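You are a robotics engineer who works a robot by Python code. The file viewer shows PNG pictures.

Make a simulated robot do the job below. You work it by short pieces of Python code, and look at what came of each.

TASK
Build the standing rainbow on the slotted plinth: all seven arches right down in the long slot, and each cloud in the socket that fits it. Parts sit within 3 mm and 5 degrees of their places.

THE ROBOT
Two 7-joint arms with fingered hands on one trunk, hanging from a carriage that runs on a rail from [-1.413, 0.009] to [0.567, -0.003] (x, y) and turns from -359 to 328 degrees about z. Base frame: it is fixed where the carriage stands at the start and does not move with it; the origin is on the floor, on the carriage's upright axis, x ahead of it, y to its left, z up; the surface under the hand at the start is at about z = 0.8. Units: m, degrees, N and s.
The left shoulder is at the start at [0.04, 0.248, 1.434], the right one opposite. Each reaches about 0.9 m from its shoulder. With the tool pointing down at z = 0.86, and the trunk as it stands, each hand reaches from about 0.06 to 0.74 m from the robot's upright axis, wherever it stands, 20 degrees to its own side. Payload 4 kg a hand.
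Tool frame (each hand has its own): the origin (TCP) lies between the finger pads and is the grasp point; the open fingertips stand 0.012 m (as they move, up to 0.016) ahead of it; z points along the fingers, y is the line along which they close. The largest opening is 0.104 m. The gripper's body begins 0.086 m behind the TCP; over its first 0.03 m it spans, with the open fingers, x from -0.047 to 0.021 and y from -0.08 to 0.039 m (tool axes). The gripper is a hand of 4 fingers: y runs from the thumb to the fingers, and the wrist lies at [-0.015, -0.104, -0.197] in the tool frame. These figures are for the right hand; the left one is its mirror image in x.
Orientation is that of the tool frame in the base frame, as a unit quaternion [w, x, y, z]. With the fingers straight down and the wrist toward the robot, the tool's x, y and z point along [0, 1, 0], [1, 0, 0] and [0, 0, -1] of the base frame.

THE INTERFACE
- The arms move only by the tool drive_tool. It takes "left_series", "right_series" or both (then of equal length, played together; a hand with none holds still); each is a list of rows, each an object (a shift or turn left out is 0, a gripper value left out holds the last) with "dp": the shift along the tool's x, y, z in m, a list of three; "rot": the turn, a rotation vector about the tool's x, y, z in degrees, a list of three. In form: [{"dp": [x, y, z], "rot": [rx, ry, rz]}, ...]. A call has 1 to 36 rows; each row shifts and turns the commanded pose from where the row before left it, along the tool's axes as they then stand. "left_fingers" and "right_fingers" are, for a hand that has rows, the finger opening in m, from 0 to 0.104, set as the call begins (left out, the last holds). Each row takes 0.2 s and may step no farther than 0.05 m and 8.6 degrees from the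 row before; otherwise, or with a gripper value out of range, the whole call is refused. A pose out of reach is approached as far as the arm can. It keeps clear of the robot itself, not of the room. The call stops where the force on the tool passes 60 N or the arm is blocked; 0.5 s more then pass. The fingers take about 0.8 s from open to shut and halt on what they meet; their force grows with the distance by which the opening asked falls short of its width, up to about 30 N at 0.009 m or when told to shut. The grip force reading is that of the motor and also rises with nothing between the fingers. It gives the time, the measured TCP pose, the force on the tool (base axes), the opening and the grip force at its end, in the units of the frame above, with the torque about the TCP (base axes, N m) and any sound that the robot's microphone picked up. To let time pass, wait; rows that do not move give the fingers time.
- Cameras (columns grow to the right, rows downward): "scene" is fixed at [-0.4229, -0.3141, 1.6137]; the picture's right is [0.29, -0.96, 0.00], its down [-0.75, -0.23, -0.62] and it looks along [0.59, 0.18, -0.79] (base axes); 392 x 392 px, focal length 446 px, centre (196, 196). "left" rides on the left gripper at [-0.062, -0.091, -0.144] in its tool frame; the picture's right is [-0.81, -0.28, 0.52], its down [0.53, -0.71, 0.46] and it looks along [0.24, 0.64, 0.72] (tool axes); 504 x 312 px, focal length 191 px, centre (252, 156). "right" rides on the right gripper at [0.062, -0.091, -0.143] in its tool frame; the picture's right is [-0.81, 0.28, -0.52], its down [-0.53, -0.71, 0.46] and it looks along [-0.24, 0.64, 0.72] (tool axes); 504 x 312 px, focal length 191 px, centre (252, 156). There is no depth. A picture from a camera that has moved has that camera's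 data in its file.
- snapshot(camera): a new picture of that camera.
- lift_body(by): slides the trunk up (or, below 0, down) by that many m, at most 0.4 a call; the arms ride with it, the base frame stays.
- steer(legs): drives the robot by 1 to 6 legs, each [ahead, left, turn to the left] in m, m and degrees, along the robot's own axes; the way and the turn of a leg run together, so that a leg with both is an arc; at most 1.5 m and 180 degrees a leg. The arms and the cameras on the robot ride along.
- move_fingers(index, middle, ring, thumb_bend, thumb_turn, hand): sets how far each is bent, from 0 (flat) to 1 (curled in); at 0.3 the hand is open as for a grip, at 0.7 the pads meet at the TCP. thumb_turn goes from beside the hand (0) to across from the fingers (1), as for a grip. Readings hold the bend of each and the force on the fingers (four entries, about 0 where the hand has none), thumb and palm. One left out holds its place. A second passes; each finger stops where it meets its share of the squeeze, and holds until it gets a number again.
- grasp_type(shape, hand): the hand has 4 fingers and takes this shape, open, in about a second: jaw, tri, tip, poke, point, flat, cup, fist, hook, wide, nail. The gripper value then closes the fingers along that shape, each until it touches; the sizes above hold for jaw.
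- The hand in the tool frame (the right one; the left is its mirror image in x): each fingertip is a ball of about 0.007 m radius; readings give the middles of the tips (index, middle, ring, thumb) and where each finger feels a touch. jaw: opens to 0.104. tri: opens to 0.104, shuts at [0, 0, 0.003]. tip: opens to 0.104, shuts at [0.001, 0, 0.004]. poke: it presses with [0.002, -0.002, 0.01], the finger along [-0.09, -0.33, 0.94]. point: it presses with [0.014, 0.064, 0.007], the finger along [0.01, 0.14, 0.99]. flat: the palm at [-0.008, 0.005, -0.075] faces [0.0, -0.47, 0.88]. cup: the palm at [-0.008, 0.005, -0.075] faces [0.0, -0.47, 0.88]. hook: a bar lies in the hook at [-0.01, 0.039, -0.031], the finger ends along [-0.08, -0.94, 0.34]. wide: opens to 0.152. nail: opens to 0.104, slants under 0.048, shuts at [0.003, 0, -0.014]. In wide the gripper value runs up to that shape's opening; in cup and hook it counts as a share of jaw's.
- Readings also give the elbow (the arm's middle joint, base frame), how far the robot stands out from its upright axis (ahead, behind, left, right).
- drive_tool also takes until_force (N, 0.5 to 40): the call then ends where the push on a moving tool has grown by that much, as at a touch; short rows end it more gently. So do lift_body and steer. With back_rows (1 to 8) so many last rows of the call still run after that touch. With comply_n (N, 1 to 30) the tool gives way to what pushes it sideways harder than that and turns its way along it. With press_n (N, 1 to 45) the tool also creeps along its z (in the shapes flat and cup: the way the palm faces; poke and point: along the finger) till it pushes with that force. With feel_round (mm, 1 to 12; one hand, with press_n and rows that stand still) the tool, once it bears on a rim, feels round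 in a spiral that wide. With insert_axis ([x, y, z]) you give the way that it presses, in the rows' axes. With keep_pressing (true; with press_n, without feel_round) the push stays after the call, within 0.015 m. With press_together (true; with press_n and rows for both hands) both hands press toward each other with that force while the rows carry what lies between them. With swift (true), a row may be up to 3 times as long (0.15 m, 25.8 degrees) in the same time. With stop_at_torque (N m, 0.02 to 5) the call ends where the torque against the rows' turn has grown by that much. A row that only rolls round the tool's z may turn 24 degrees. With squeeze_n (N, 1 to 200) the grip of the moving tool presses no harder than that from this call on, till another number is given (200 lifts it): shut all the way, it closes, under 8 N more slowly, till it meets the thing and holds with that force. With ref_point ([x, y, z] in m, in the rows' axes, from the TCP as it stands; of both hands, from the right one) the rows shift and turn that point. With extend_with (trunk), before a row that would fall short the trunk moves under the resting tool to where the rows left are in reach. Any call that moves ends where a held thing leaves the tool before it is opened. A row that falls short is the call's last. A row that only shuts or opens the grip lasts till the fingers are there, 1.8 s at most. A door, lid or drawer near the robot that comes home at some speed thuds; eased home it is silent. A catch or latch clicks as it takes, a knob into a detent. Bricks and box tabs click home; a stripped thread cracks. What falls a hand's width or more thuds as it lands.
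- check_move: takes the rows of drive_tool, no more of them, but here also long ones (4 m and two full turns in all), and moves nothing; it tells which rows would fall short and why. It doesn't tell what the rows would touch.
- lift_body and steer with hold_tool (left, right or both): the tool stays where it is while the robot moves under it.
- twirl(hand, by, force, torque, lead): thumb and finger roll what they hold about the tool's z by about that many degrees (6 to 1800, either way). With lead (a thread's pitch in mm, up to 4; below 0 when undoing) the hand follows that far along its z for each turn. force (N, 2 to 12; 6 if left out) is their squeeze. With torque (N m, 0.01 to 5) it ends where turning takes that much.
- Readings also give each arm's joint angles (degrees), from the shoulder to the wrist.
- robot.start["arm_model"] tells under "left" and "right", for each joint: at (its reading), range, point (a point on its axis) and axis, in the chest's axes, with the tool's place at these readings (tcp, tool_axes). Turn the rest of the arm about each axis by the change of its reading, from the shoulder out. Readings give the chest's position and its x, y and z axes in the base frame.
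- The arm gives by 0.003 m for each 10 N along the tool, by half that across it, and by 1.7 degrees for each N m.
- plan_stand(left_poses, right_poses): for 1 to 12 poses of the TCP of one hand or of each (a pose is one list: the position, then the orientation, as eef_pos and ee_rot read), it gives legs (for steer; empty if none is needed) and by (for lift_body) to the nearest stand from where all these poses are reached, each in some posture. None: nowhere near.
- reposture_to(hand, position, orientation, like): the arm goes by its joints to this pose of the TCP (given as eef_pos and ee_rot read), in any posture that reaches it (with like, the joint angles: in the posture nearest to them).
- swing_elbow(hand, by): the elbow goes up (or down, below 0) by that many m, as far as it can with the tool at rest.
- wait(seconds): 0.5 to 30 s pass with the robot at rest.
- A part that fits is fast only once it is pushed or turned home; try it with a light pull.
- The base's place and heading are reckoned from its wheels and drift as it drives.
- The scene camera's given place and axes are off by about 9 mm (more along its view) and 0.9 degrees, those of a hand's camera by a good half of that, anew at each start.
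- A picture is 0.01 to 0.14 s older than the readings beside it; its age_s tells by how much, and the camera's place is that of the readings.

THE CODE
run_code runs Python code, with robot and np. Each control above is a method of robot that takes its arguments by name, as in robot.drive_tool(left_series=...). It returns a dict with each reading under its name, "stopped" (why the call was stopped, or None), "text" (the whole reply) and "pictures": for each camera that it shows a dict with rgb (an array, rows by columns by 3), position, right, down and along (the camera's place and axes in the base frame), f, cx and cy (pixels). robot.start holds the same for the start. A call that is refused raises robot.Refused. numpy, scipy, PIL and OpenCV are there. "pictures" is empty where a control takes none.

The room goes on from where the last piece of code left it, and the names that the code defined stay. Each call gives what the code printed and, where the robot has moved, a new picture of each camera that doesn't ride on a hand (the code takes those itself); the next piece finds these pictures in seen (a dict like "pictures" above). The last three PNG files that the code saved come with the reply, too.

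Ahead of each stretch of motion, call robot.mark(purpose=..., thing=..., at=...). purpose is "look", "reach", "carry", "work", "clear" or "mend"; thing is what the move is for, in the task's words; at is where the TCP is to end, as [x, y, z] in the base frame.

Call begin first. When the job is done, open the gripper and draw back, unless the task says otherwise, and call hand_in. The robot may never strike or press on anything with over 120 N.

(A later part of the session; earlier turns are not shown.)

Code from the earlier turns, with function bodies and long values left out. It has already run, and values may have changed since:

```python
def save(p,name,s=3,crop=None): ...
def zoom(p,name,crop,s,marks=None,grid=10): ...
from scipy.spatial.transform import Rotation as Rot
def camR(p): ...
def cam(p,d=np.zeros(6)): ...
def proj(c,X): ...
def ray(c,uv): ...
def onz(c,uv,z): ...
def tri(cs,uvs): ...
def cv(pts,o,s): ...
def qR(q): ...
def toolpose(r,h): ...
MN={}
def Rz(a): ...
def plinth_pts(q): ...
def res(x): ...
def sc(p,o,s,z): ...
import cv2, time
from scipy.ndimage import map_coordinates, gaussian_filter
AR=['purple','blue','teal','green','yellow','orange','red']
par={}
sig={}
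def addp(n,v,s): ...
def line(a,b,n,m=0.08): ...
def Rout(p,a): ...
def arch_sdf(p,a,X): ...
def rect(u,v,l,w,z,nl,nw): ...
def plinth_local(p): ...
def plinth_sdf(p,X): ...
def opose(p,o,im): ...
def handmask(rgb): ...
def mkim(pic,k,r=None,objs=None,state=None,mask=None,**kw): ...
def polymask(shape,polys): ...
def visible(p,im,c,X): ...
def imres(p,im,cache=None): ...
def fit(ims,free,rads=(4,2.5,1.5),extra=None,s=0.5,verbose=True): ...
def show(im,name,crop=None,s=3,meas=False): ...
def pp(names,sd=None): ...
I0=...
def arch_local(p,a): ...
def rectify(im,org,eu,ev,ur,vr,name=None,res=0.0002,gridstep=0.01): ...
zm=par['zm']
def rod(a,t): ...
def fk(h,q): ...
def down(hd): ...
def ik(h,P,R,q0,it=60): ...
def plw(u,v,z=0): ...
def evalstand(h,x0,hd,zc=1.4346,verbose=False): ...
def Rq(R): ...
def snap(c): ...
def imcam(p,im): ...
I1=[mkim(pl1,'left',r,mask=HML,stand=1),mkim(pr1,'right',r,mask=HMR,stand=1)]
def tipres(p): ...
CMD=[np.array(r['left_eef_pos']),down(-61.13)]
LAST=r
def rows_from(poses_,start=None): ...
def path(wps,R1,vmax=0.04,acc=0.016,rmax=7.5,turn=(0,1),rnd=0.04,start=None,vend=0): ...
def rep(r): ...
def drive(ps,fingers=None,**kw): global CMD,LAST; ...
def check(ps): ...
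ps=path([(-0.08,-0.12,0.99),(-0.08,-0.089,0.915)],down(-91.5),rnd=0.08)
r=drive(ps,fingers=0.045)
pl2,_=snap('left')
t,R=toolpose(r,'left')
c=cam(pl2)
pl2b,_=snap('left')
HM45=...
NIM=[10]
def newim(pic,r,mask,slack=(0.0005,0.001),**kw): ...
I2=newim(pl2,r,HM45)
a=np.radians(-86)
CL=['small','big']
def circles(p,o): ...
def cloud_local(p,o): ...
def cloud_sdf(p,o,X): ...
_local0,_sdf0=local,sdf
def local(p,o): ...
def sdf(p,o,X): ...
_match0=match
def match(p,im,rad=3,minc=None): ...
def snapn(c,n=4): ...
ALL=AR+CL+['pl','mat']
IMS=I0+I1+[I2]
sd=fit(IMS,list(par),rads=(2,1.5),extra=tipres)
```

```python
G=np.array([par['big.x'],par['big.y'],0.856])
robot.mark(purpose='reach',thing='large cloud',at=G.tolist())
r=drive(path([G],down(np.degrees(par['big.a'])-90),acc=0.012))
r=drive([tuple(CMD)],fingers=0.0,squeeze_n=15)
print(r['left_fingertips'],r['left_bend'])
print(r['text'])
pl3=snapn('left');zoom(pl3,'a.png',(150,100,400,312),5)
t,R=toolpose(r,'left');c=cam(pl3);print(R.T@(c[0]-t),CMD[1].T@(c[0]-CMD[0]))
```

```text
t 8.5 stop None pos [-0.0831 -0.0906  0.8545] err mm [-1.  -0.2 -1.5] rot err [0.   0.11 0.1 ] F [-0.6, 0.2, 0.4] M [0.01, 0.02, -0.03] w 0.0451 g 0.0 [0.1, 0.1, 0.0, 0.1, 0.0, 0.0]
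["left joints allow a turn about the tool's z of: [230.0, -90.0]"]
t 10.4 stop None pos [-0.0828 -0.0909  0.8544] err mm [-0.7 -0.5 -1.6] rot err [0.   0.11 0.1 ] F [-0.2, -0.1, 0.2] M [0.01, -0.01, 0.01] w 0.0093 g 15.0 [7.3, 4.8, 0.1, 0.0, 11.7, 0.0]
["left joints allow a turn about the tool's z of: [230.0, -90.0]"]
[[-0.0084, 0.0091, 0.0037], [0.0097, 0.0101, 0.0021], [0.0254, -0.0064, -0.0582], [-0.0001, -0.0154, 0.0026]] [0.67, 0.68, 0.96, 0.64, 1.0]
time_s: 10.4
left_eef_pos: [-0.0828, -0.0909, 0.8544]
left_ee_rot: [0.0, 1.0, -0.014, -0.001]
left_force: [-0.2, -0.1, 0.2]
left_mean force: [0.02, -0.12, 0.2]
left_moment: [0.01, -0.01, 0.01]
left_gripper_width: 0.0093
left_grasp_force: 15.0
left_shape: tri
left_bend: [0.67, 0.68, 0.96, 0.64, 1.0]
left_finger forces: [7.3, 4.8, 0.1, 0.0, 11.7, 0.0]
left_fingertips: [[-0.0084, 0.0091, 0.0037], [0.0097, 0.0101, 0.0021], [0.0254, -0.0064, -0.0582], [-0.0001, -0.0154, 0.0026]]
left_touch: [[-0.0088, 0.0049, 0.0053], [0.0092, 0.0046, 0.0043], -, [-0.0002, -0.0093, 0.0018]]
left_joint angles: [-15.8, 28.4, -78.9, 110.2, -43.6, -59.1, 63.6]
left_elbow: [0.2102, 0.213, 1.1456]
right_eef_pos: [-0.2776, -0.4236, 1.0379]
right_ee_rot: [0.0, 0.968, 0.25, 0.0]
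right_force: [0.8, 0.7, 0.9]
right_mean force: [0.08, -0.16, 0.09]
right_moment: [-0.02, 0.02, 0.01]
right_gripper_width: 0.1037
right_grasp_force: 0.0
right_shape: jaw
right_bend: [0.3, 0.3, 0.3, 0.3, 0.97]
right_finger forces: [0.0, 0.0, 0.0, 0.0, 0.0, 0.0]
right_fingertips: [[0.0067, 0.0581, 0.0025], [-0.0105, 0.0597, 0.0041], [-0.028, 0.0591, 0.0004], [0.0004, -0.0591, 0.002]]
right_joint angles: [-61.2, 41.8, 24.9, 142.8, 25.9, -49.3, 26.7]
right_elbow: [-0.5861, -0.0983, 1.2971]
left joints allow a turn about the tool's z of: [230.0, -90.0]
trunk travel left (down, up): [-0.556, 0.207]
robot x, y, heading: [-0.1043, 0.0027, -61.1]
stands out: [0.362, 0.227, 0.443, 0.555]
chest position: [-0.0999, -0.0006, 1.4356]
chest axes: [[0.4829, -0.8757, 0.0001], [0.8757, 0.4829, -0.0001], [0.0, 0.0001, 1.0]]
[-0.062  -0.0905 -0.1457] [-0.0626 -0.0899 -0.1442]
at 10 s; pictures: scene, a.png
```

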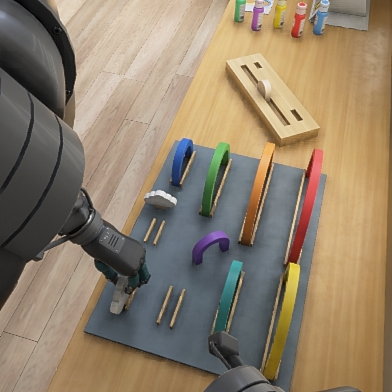

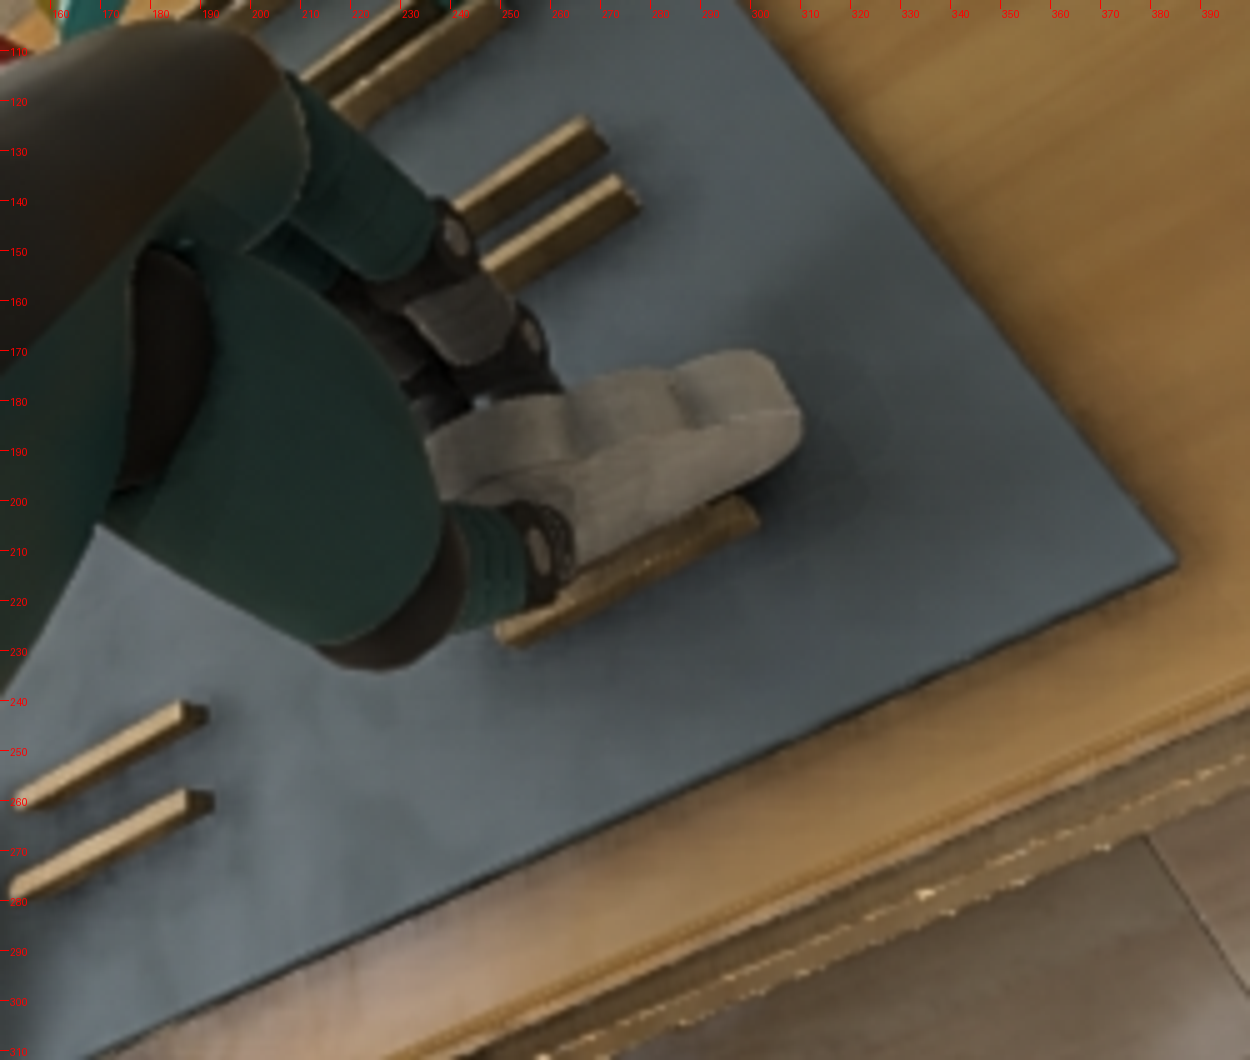

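```python
MN['left']=(np.array([-0.0625,-0.0902,-0.1444]),MN['left'][1])
F=np.diag([1,-1,-1.])
def imtool(p,im):
    c=imcam(p,im);d=np.array([p[f'c.left{i}'] for i in range(6)])
    R0=c[1]@Rot.from_rotvec(d[3:]).as_matrix().T;p0=c[0]-R0@d[:3]
    R=R0@MN['left'][1].T;return p0-R@MN['left'][0],R
def heldrel(p,key):
    Q=Rot.from_rotvec([p[key+'.rx'],p[key+'.ry'],p[key+'.rz']]).as_matrix()
    return Q@np.array([p[key+'.x'],p[key+'.y'],p[key+'.z']]),Q@F
def held(key):
    def f(p,im):
        t,R=imtool(p,im);a,Q=heldrel(p,key);return t+R@a,R@Q
    return f
def addheld(key,z,y=-0.002,x=0):
    for n,v,s_ in [('x',x,.002),('y',y,.002),('z',z,.002),('rx',0,.05),('ry',0,.03),('rz',0,.04)]: addp(key+'.'+n,v,s_)
    return [key+'.'+n for n in 'x y z rx ry rz'.split()]
def ids(im): return [f"{im['id']}.{i}" for i in range(6)]
HMC=polymask((312,504),[[(0,120),(100,112),(180,98),(212,108),(247,138),(255,155),(263,165),(266,180),(245,184),(238,188),(241,198),(262,198),(268,210),(266,222),(245,231),(225,238),(170,212),(103,280),(85,312),(0,312)]])
hk=addheld('hbig',G[2]-par['zm'])
I3=newim(pl3,r,HMC,objs=ALL,state={'big':held('hbig')},minc=4)
PH=np.degrees(par['pl.a'])-90
H=plw(par['pl.bu'],par['pl.bv'],0.01+G[2]-par['zm'])
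robot.mark(purpose='carry',thing='large cloud',at=(H-[0,0,0.024]).tolist())
ps=path([G+[0,0,0.165],(H[0],H[1],1.02),H],down(PH),turn=(0.15,0.85),rnd=0.11,acc=0.012)
print(len(ps));check(ps)
r=drive(ps)
print(r['left_fingertips'],r['left_touch'])
pl4=snapn('left');save(pl4,'a.png')
```

```text
25
left hand would fall short: row 8, 9 (row 8: joint 4 at its end (1 is at the shoulder); short by 0.011 m and 1.0 degrees; another posture of the arm reaches the last pose; with extend_with the robot looks for a place from which the rows are in reach)
left fingertips at the last pose, as now bent (base frame): [[0.496, -0.347, 0.889], [0.511, -0.337, 0.89], [0.514, -0.314, 0.951], [0.489, -0.322, 0.89]]
t 12.5 stop None pos [ 0.0174 -0.133   1.0195] err mm [-480.1  201.5  126.5] rot err [  0.04   0.26 -33.45] F [0.5, 0.9, 0.0] M [0.01, 0.04, 0.01] w 0.0081 g 14.4 [8.2, 6.4, 0.0, 0.0, 14.6, 0.0]
['left hand out of reach, approached as far as the arm can: row 8 (row 8: joint 4 at its end (1 is at the shoulder); short by 0.017 m and 1.0 degrees)', "left joints allow a turn about the tool's z of: [0.0, -90.0]"]
[[-0.0084, 0.0091, 0.0037], [0.0108, 0.0103, 0.0031], [0.0251, -0.0043, -0.0657], [0.0006, -0.014, 0.003]] [[-0.0088, 0.0048, 0.0038], [0.01, 0.0053, 0.0049], None, [-0.0001, -0.0092, 0.0036]]
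at 12 s; pictures: scene, a.png
```

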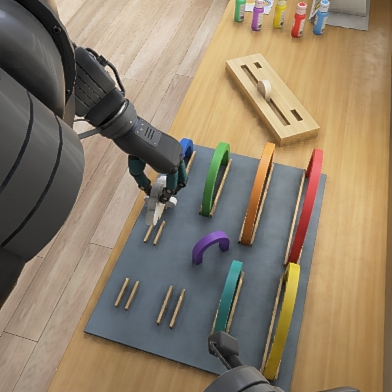

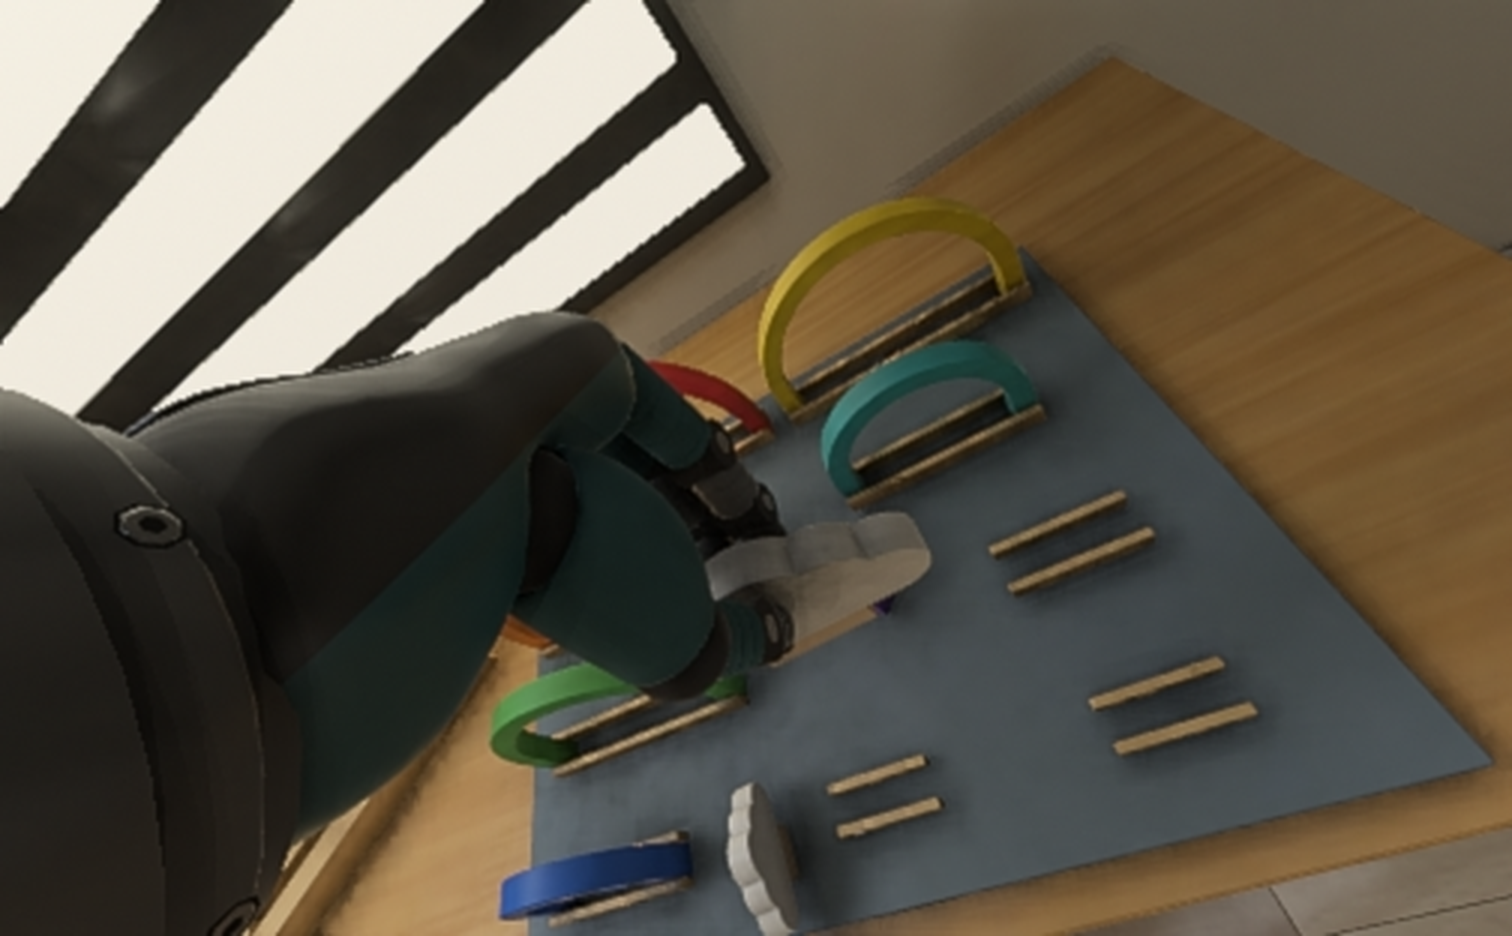

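```python
print(LAST['left_joint angles'],LAST['chest position'])
def pictool(pic):
    c=cam(pic);R=c[1]@MN['left'][1].T;return [c[0]-R@MN['left'][0],R]
CMD=pictool(pl4);print(CMD[0])
def check(ps,quiet=True):
    t=robot.check_move(left_series=rows_from(ps))['text'];ok='every row is in reach' in t
    if not ok or not quiet: print(t)
    return ok
def drive(ps,fingers=None,chk=True,**kw):
    global CMD,LAST
    if chk and len(ps)>2: assert check(ps),'not in reach'
    if fingers is not None: kw['left_fingers']=fingers
    r=robot.drive_tool(left_series=rows_from(ps),**kw);LAST=r
    if r['stopped'] or 'press_n' in kw or 'out of reach' in r['text']: CMD=pictool(snap('left')[0])
    else: CMD=[ps[-1][0].copy(),ps[-1][1].copy()]
    rep(r);return r
I4=newim(pl4,LAST,HMC,objs=ALL,state={'big':held('hbig')},minc=4)
ps=path([(0.12,-0.24,1.015),(H[0],H[1],1.015),H],down(PH),turn=(0.0,0.8),rnd=0.11,acc=0.012)
print(len(ps))
r=drive(ps)
print(r['left_fingertips'],r['left_touch'])
pl5=snapn('left');save(pl5,'a.png')
print(pictool(pl5)[0]-CMD[0])
```

```text
[-13.8, 39.5, -68.4, 143.9, -26.8, -77.3, 48.3] [-0.1004, 0.0017, 1.4362]
[ 0.0176 -0.131   1.0194]
19
t 16.6 stop None pos [ 0.4952 -0.3353  0.8922] err mm [-2.3 -0.8 -0.8] rot err [-0.07 -0.14 -0.31] F [-0.9, 0.0, -0.1] M [-0.02, -0.03, 0.01] w 0.0079 g 14.9 [8.1, 6.2, 0.0, 0.0, 14.3, 0.1]
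["left joints allow a turn about the tool's z of: [90.0, -110.0]"]
[[-0.0079, 0.0087, 0.0045], [0.0085, 0.0104, 0.0042], [0.0251, -0.0043, -0.0657], [0.0005, -0.0138, 0.0036]] [[-0.0077, 0.0053, 0.0041], [0.0107, 0.0046, 0.0039], None, [-0.0002, -0.0086, 0.0025]]
[-0.0017 -0.0001 -0.0014]
at 17 s; pictures: scene, a.png
```

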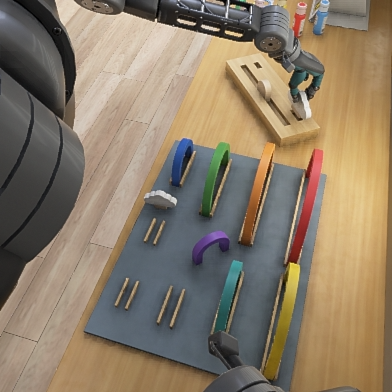

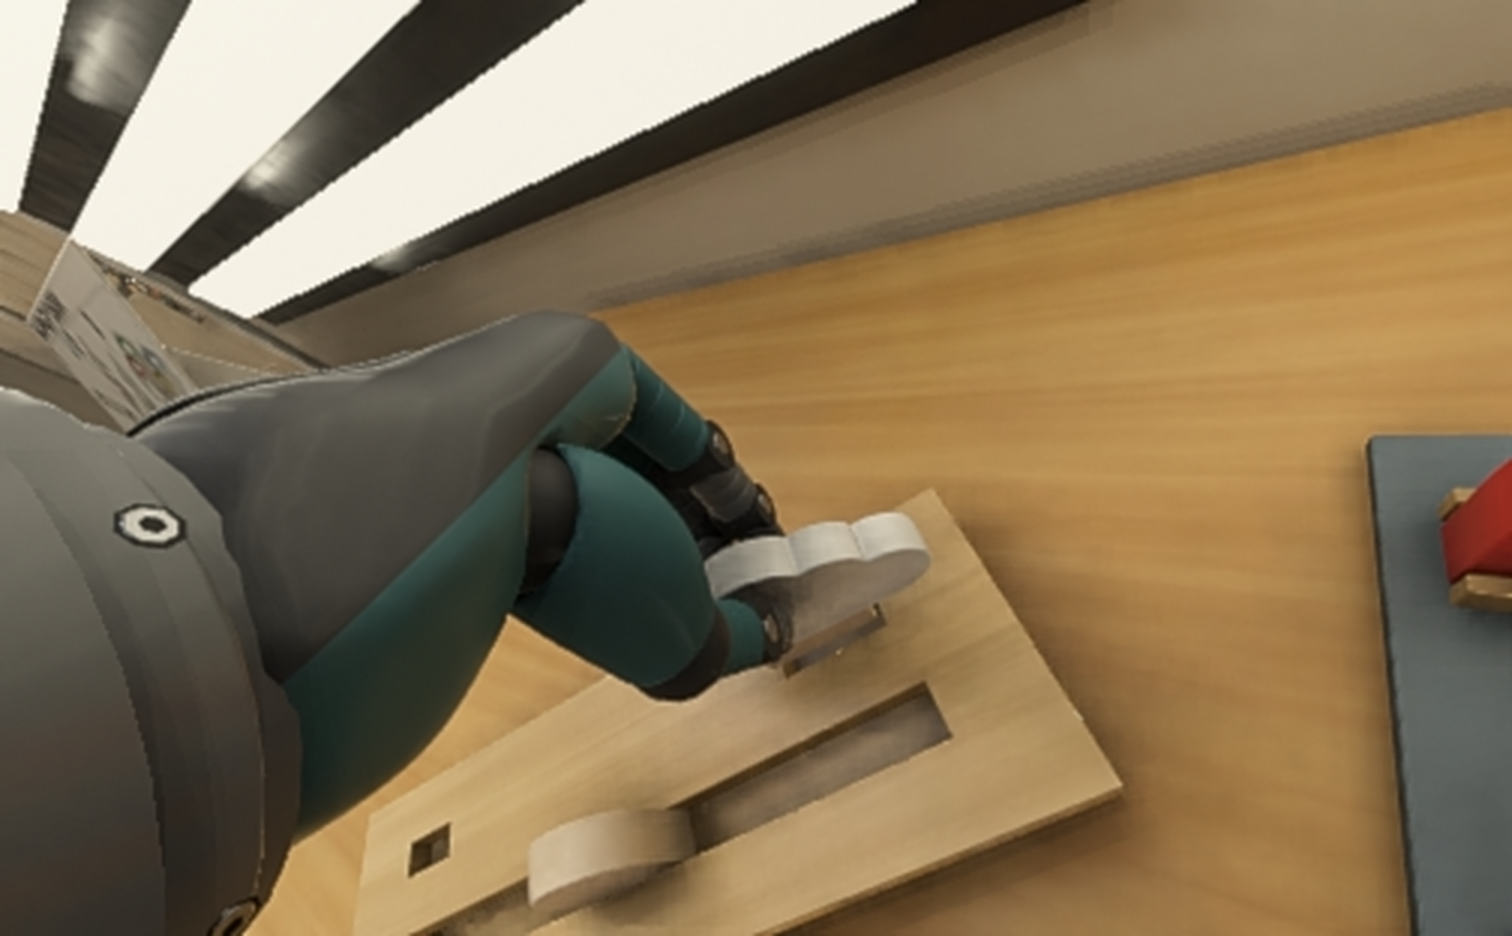

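```python
hk2=addheld('hbig2',G[2]-par['zm'])
I4['state']={'big':held('hbig2')}
I5=newim(pl5,LAST,HMC,slack=(0.0008,0.002),objs=ALL,state={'big':held('hbig2')},minc=4)
def minus(a,*bs):
    s=set().union(*bs);return [n for n in a if n not in s]
# silhouettes against the mat's dark edge are less sure than the rest
sd=fit([I3,I4,I5],hk+hk2+ids(I3)+ids(I4)+ids(I5),rads=(3,2))
IMS=I0+I1+[I2,I3,I4,I5]
t0=time.time()
sd=fit(IMS,list(par),rads=(1.5,1.2),extra=tipres);print(time.time()-t0)
pp([n for n in par if n[0]!='i' or n[:3] in('i10','i11','i12','i13')],sd)
show(I5,'a.png',(110,150,390,312),5);show(I4,'b.png',(220,160,320,235),12);zoom(pl5,'c.png',(225,160,325,240),12)
```

```text
fit [(350, 0.56), (605, 0.49), (178, 0.36)]
fit [(1169, 0.36), (405, 0.3), (432, 0.3), (431, 0.4), (195, 0.42), (330, 0.3), (335, 0.4), (584, 0.34), (180, 0.28)]
26.288002490997314
zm=0.8065(0.8)  T=0.0176(0.0)  w=0.0141(0.1)  R0=0.0383(0.1)  pitch=0.0157(0.0)  h0=0.0294(0.2)  purple.x=0.0501(0.5)  purple.y=-0.2221(0.5)  purple.a=-0.7860(7.0)  blue.x=0.2579(0.6)  blue.y=-0.0996(0.5)  blue.a=-0.0278(2.2)  teal.x=-0.0474(0.5)  teal.y=-0.2817(0.5)  teal.a=-0.0281(1.9)  green.x=0.2250(0.6)  green.y=-0.1890(0.5)  green.a=-0.0256(1.6)  yellow.x=-0.0603(0.5)  yellow.y=-0.3815(0.6)  yellow.a=-0.0290(1.5)  orange.x=0.2077(0.6)  orange.y=-0.2889(0.5)  orange.a=-0.0256(1.5)  red.x=0.1950(0.6)  red.y=-0.3886(0.6)  red.a=-0.0308(1.5)  mat.x=0.0845(0.5)  mat.y=-0.2350(0.5)  mat.a=-0.0275(1.3)  mat.L=0.5198(0.6)  mat.W=0.3822(0.5)  pl.x=0.5597(0.9)  pl.y=-0.2363(0.8)  pl.a=0.6454(1.6)  pl.z=0.8333(0.8)  pl.L=0.3414(0.7)  pl.v0=-0.0371(0.1)  pl.v1=0.0735(0.2)  pl.sl=0.2679(0.7)  pl.sw=0.0189(0.1)  pl.au=0.1187(0.5)  pl.av=0.0403(0.3)  pl.al=0.0280(0.7)  pl.aw=0.0140(0.4)  pl.bu=-0.1084(0.4)  pl.bv=0.0400(0.2)  pl.bl=0.0440(0.5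)  pl.bw=0.0143(0.4)  pl.H=0.0292(20.0)  pl.hr=0.0234(0.9)  pl.hz=0.0148(1.1)  pl.ht=0.0175(0.2)  c.scene0=0.0028(1.0)  c.scene1=-0.0016(0.9)  c.scene2=0.0087(1.0)  c.scene3=-0.0027(0.9)  c.scene4=0.0166(1.0)  c.scene5=0.0071(1.1)  c.left0=-0.0008(0.4)  c.left1=-0.0018(0.4)  c.left2=0.0020(0.8)  c.left3=-0.0054(0.9)  c.left4=0.0005(0.9)  c.left5=-0.0125(1.0)  c.right0=0.0017(0.5)  c.right1=-0.0007(0.5)  c.right2=0.0032(0.9)  c.right3=0.0045(1.4)  c.right4=0.0029(1.3)  c.right5=-0.0009(1.3)  s.x=0.0002(0.8)  s.y=-0.0001(0.8)  s.z=0.0008(0.4)  s.a=0.0009(1.1)  i10.0=0.0003(0.4)  i10.1=-0.0006(0.3)  i10.2=-0.0009(0.3)  i10.3=0.0002(0.7)  i10.4=-0.0003(0.8)  i10.5=-0.0009(0.6)  cl.r1=0.2920(5.2)  cl.u2=0.3695(15.2)  cl.z2=0.4986(21.6)  cl.r2=0.3354(23.6)  cl.z3=0.6568(18.6)  cl.r3=0.3805(15.8)  cl.T=0.0137(0.1)  cl.tt=0.0104(0.5)  cl.th=0.0137(0.4)  small.W=0.0353(0.2)  big.W=0.0493(0.2)  small.tl=0.0291(0.4)  big.tl=0.0419(1.0)  small.x=0.1395(0.5)  small.y=-0.0846(0.5)  small.a=-1.5111(4.8)  big.x=-0.0825(0.5)  big.y=-0.0902(0.5)  big.a=-0.0280(4.0)  hbig.x=-0.0002(0.6)  hbig.y=-0.0018(0.8)  hbig.z=0.0505(1.4)  hbig.rx=-0.0138(7.8)  hbig.ry=-0.0004(18.7)  hbig.rz=-0.0204(11.6)  i11.0=0.0003(0.3)  i11.1=0.0009(0.3)  i11.2=0.0004(0.3)  i11.3=-0.0011(0.7)  i11.4=0.0007(0.8)  i11.5=-0.0006(0.6)  i12.0=-0.0003(0.3)  i12.1=-0.0006(0.3)  i12.2=0.0005(0.3)  i12.3=0.0011(0.7)  i12.4=0.0004(0.7)  i12.5=0.0007(0.6)  hbig2.x=0.0005(0.5)  hbig2.y=-0.0013(0.8)  hbig2.z=0.0495(1.3)  hbig2.rx=-0.0002(6.1)  hbig2.ry=-0.0085(16.0)  hbig2.rz=0.0167(8.4)  i13.0=-0.0004(0.6)  i13.1=-0.0004(0.6)  i13.2=-0.0012(0.5)  i13.3=0.0008(1.6)  i13.4=-0.0001(1.3)  i13.5=-0.0015(1.2)
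at 17 s; pictures: a.png, b.png, c.png
```

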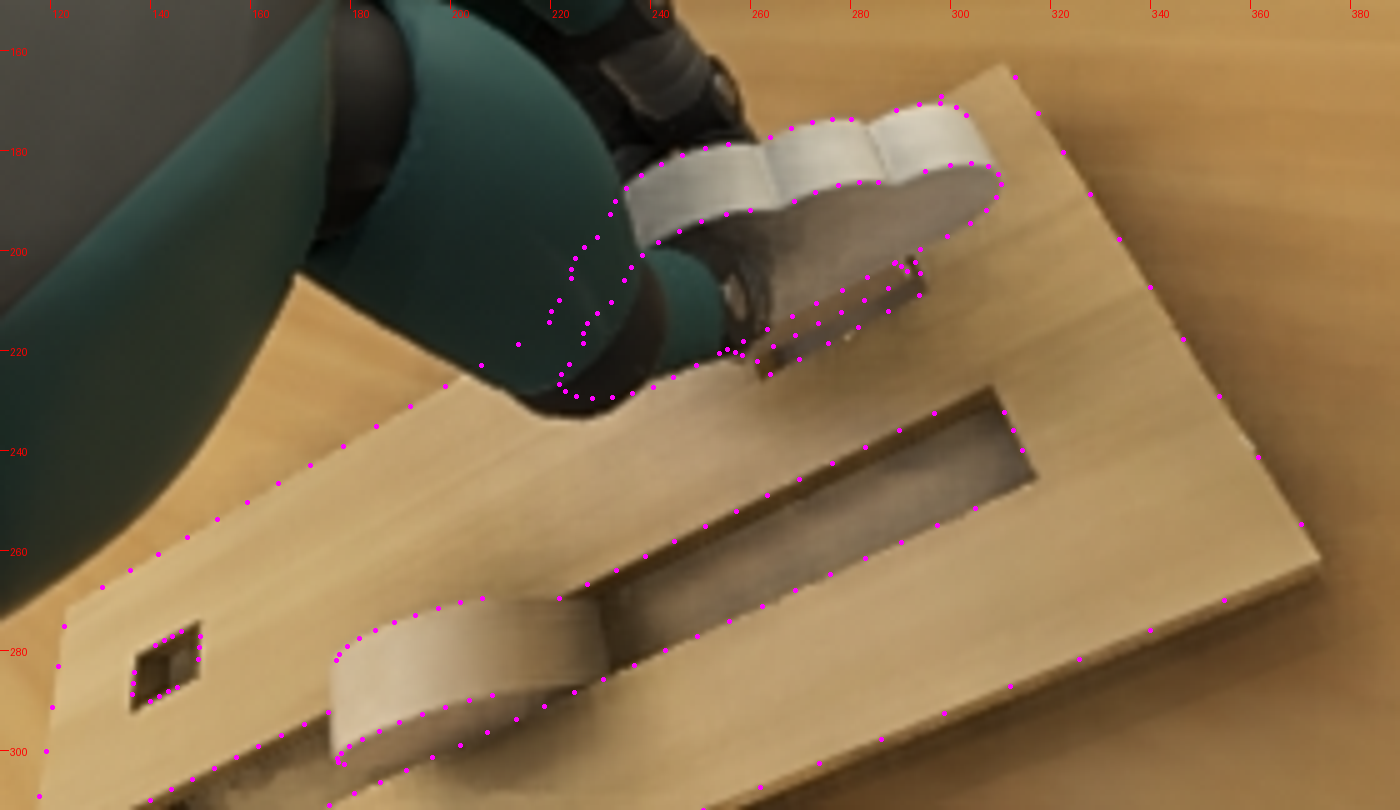

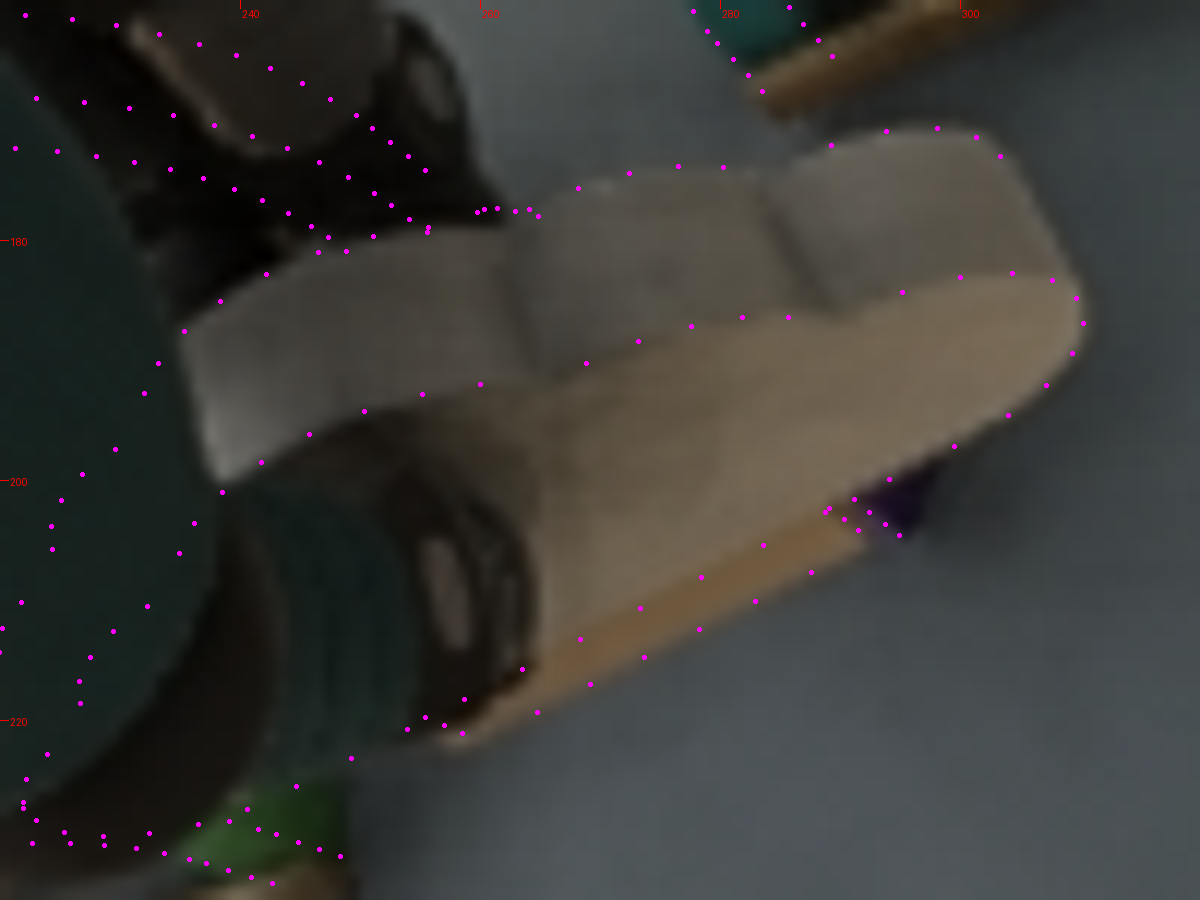

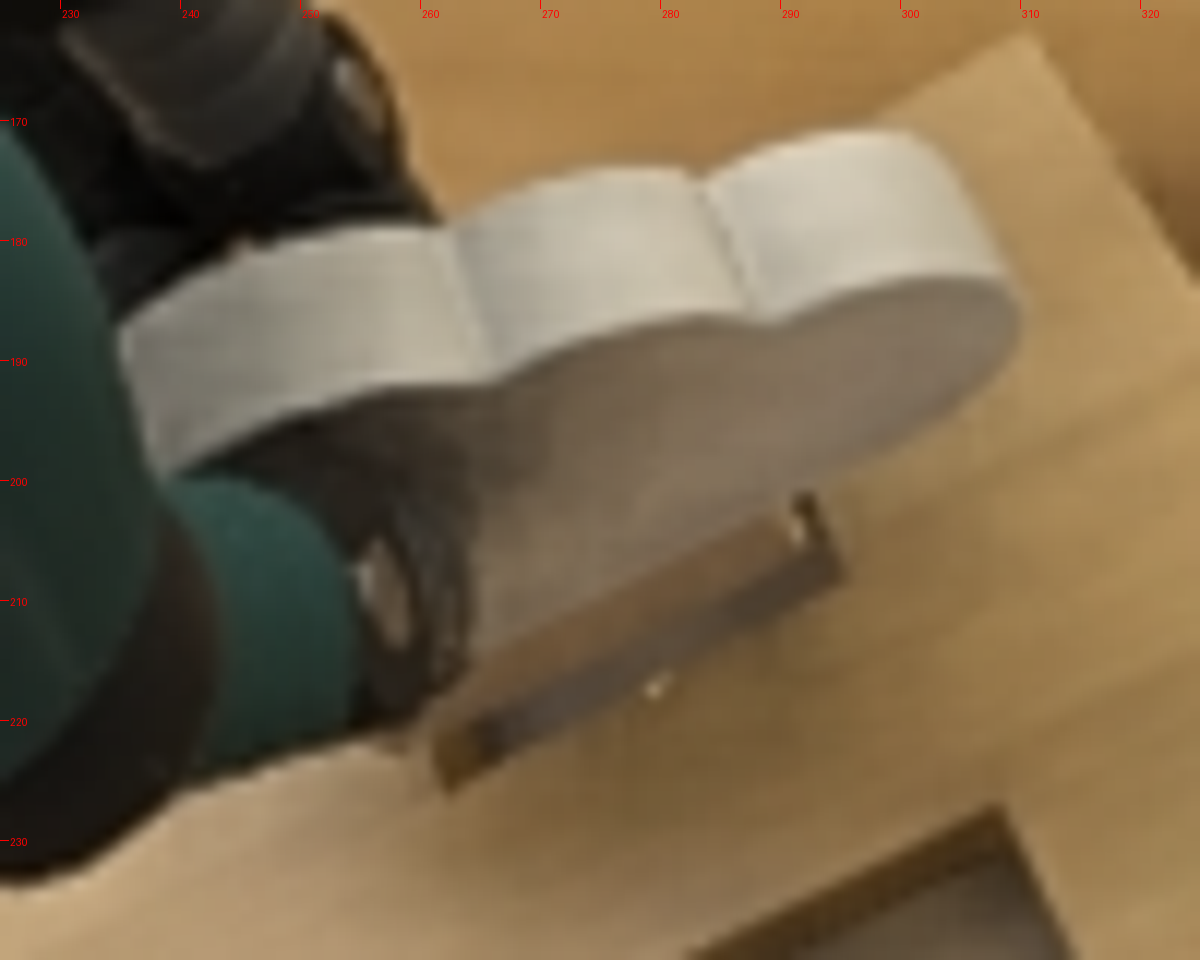

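```python
def inplinth(t,R):
    Q=Rz(par['pl.a']);return Q.T@(t-plw(0,0,0)),np.degrees(Rot.from_matrix(Q.T@R).as_rotvec())
t,R=held('hbig2')(par,I5);print(inplinth(t,R),'socket',par['pl.bu'],-par['pl.bv'])
print('tool est - cmd',imtool(par,I5)[0]-CMD[0],np.degrees(Rot.from_matrix(imtool(par,I5)[1]@CMD[1].T).as_rotvec()))
for im in (I2,I3): print(imtool(par,im)[0]-im['cmd'][0],np.degrees(Rot.from_matrix(imtool(par,im)[1]@im['cmd'][1].T).as_rotvec()))
ps5=snapn('scene')
def heldby(key,im0): return lambda p,im: held(key)(p,im0)
J5=mkim(ps5,'scene',objs=['big','pl'],state={'big':heldby('hbig2',I5)})
show(J5,'a.png',(250,55,335,150),12)
```

```text
(array([-0.1103, -0.0388,  0.0101]), array([-0.2876,  0.3505, -1.3818])) socket -0.10842174513638926 -0.03996316261133449
tool est - cmd [-0.0021 -0.     -0.0001] [-0.1437 -0.2729 -0.3317]
[0.0009 0.0005 0.0011] [-0.1064 -0.0157  0.1853]
[ 0.0002  0.     -0.0011] [-0.0403  0.0274 -0.0043]
at 17 s; pictures: a.png
```

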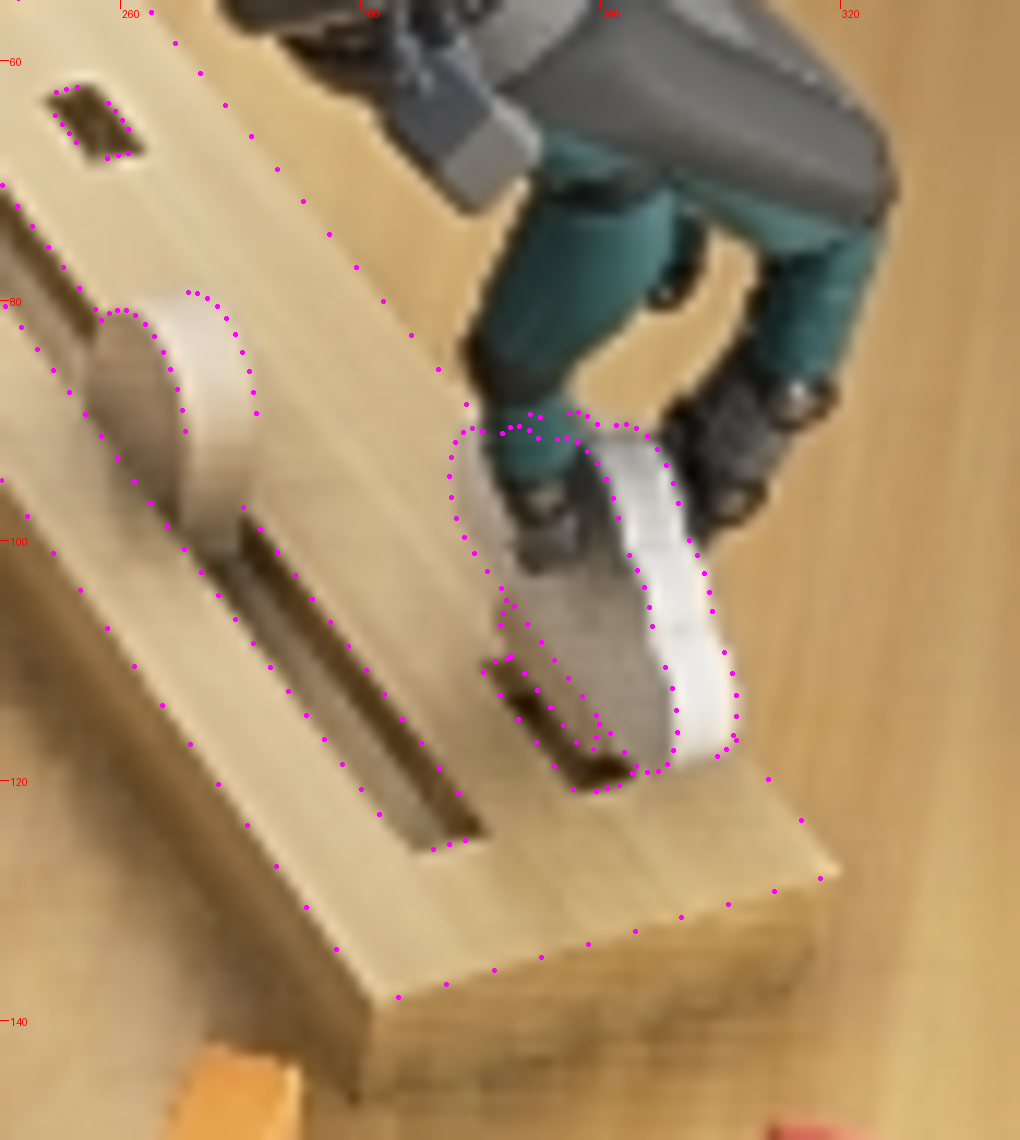

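```python
def aligned(key,im,u,v,h,tilt=0.0,yawgain=1.0):
    """commanded pose that puts the held part's foot centre at (u,v), h above the plinth's top"""
    t,R=held(key)(par,im);rv=Rot.from_matrix(Rz(par['pl.a'])@R.T).as_rotvec()*[tilt,tilt,yawgain]
    D=Rot.from_rotvec(rv).as_matrix();Pc,Rc=im['cmd']
    return plw(u,v,h)+D@(Pc-t),D@Rc
A,RA=aligned('hbig2',I5,par['pl.bu'],par['pl.bv'],0.004)
B=A-[0,0,0.004+0.0137+0.003]
robot.mark(purpose='carry',thing='large cloud',at=(A-[0,0,0.0177]).tolist())
ps=[(0.5*(CMD[0]+A),RA),(A,RA)]+[(A+(B-A)*k/6,RA) for k in range(1,7)]
r=drive(ps,until_force=5)
print(A,B,CMD[0])
pl6=snapn('left');zoom(pl6,'a.png',(200,140,350,260),8);zoom(snapn('scene'),'b.png',(250,55,335,150),10)
```

```text
t 18.5 stop stopped in row 7 (left hand): the force on the tool changed by as much as was asked; the commanded pose now lies on the row's line, as far along as the tool got pos [ 0.4973 -0.3352  0.8793] err mm [ 0.4 -0.2  0.2] rot err [0.08 0.04 0.02] F [-0.8, -0.4, -0.7] M [-0.02, -0.01, 0.0] w 0.0077 g 14.6 [8.2, 6.1, 0.1, 0.0, 14.5, 0.1]
["left joints allow a turn about the tool's z of: [80.0, -100.0]", "stopped in row 7 (left hand): the force on the tool changed by as much as was asked; the commanded pose now lies on the row's line, as far along as the tool got"]
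[ 0.4997 -0.3343  0.8869] [ 0.4997 -0.3343  0.8662] [ 0.4969 -0.335   0.8791]
at 18 s; pictures: scene, a.png, b.png
```

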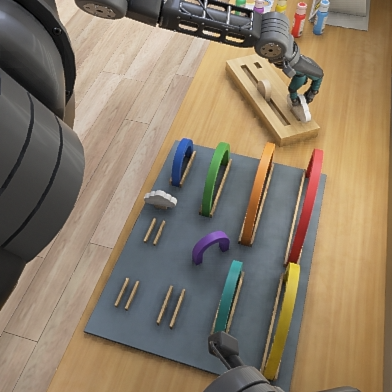

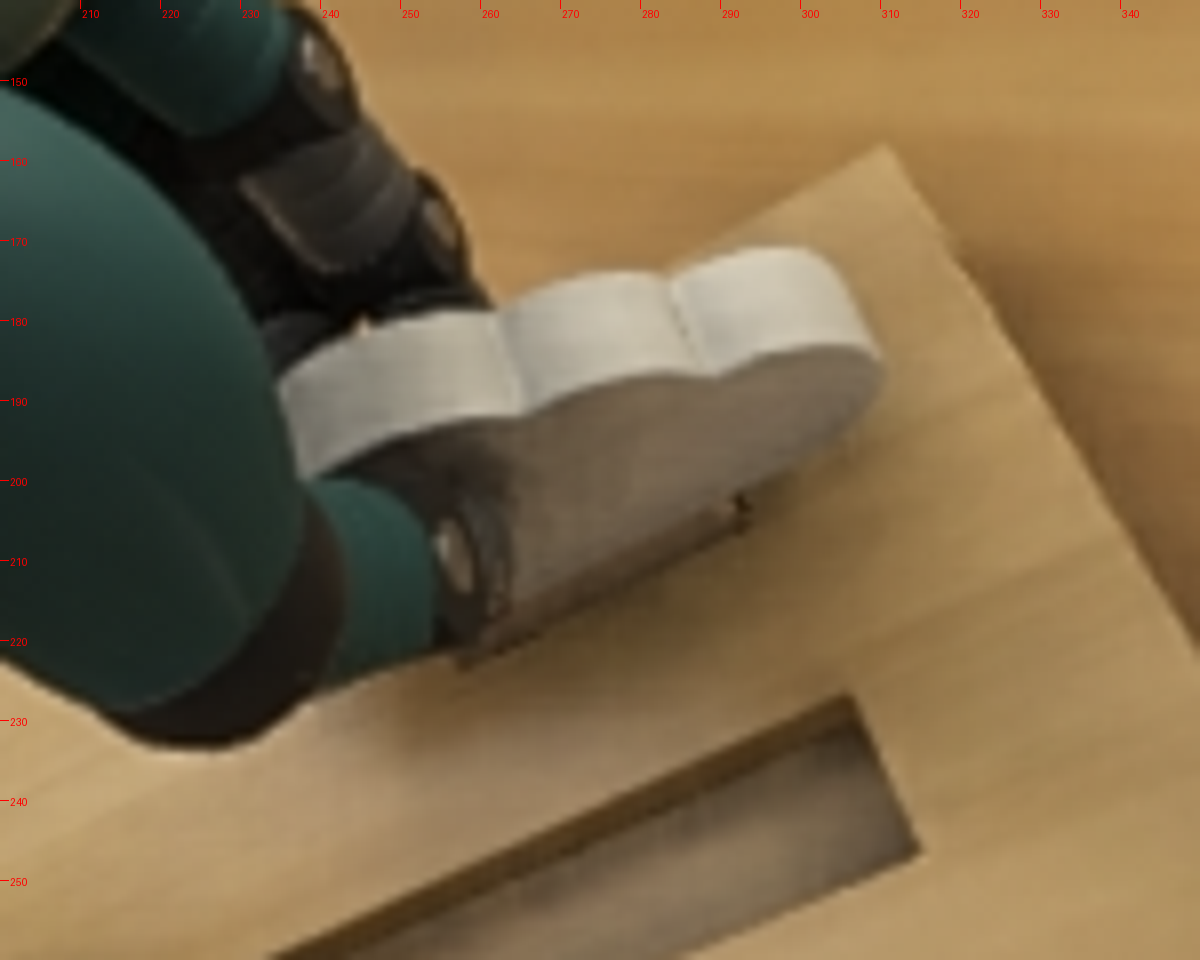

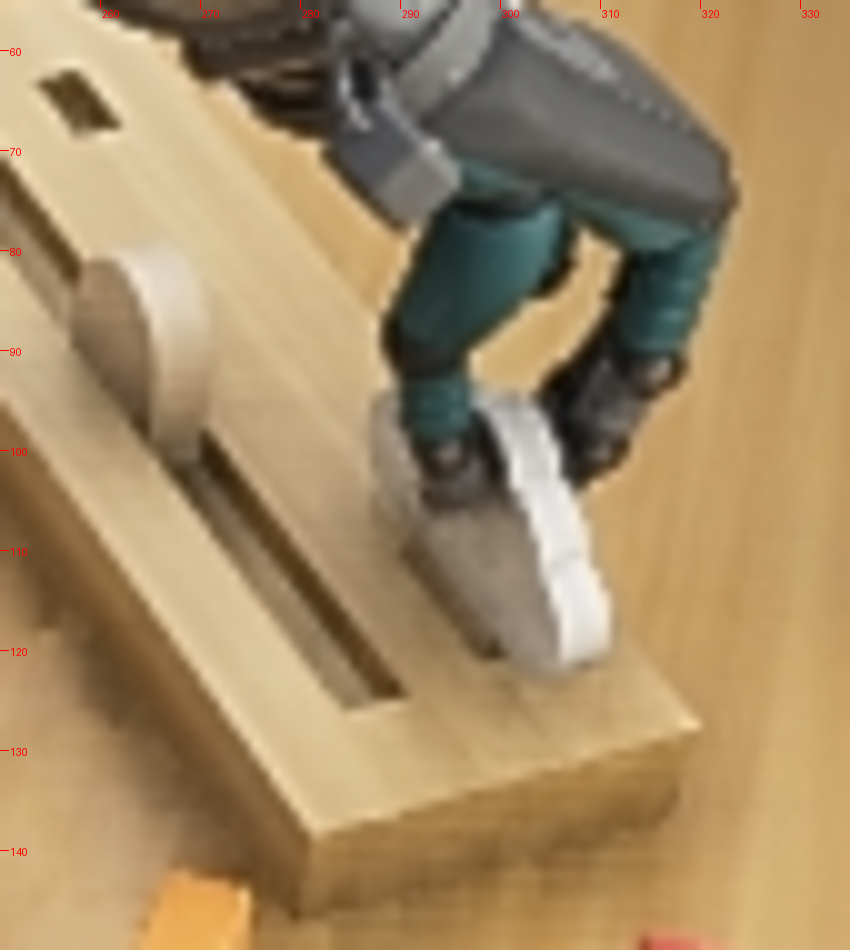

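```python
hk3=addheld('hbig3',par['hbig2.z'],par['hbig2.y'],par['hbig2.x'])
for n in 'x y z rx ry rz'.split(): par['hbig3.'+n]=par['hbig2.'+n]; sig['hbig3.'+n]=(par['hbig2.'+n],0.0007 if len(n)==1 else 0.02)
I6=newim(pl6,LAST,HMC,slack=(0.001,0.002),objs=ALL,state={'big':held('hbig3')},minc=4)
sd=fit([I6],hk3+ids(I6),rads=(2,1.2));pp(hk3+ids(I6),sd)
print(inplinth(*held('hbig3')(par,I6)),imtool(par,I6)[0])
show(I6,'a.png',(200,140,350,260),8)
```

```text
fit [(164, 0.33)]
hbig3.x=0.0007(0.3)  hbig3.y=-0.0016(0.3)  hbig3.z=0.0492(0.6)  hbig3.rx=0.0196(5.1)  hbig3.ry=-0.0009(12.2)  hbig3.rz=0.0087(7.7)  i14.0=-0.0020(0.3)  i14.1=-0.0002(0.3)  i14.2=-0.0005(0.2)  i14.3=0.0019(1.4)  i14.4=0.0039(1.0)  i14.5=-0.0007(1.0)
(array([-0.1083, -0.0391, -0.0021]), array([1.0124, 0.1889, 0.5495])) [ 0.4978 -0.335   0.8803]
at 18 s; pictures: a.png
```

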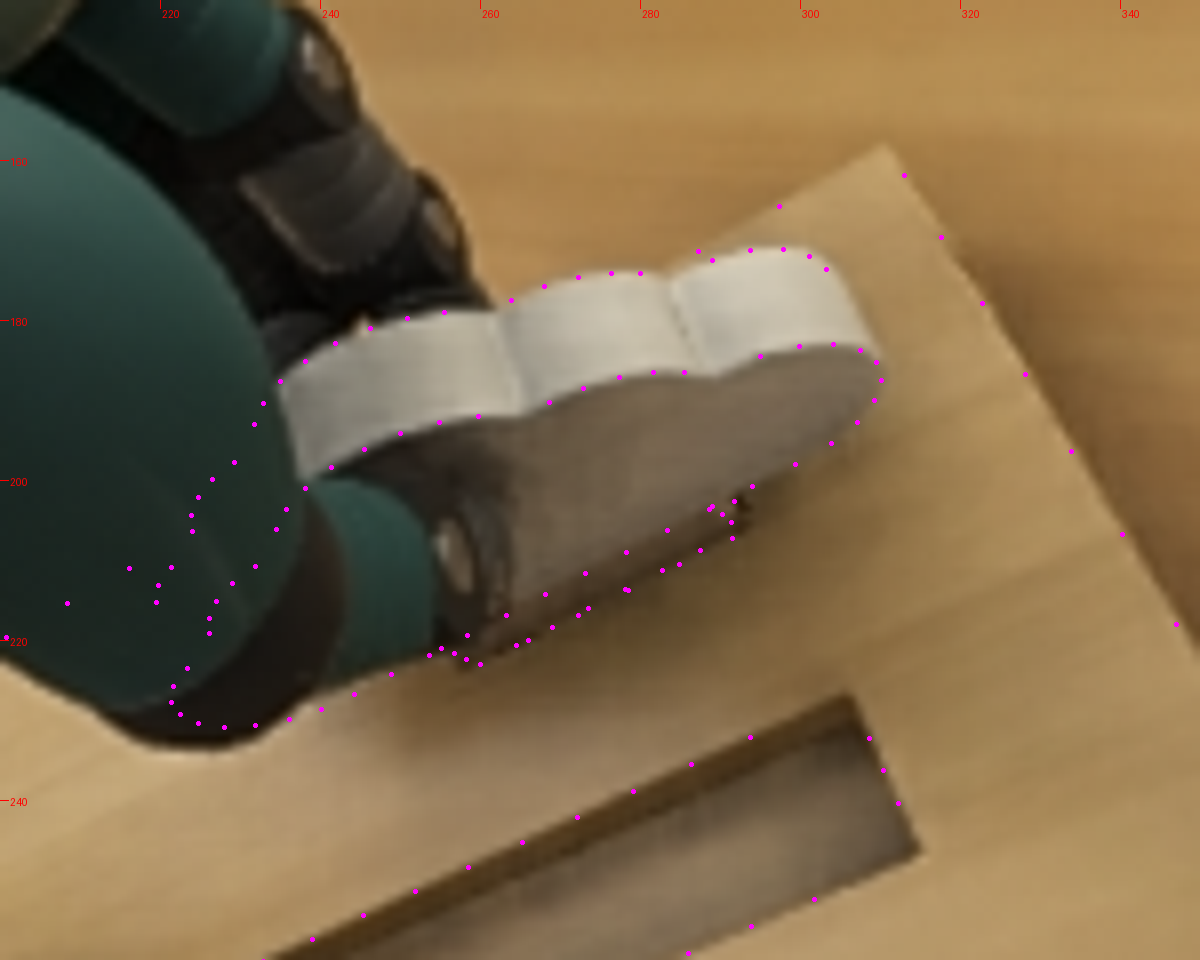

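```python
ps=[(CMD[0]-[0,0,0.002*k],CMD[1]) for k in range(1,9)]
r=drive(ps,until_force=7)
pl7=snapn('left');zoom(pl7,'a.png',(200,140,350,260),8);zoom(snapn('scene'),'b.png',(250,55,335,150),10)
print(r['left_touch'])
```

```text
t 20.5 stop stopped in row 8 (left hand): the force on the tool changed by as much as was asked; the commanded pose now lies on the row's line, as far along as the tool got pos [ 0.4988 -0.3346  0.87  ] err mm [-0.   1.1  0.8] rot err [-0.05  0.28  0.08] F [-0.4, 0.0, 0.4] M [-0.05, 0.01, 0.01] w 0.0077 g 15.2 [8.5, 6.1, 0.0, 0.0, 14.8, 0.1]
["left joints allow a turn about the tool's z of: [80.0, -100.0]", "stopped in row 8 (left hand): the force on the tool changed by as much as was asked; the commanded pose now lies on the row's line, as far along as the tool got"]
[[-0.0083, 0.0043, 0.0034], [0.0107, 0.0046, 0.0029], None, [0.0009, -0.0098, 0.0029]]
at 21 s; pictures: scene, a.png, b.png
```

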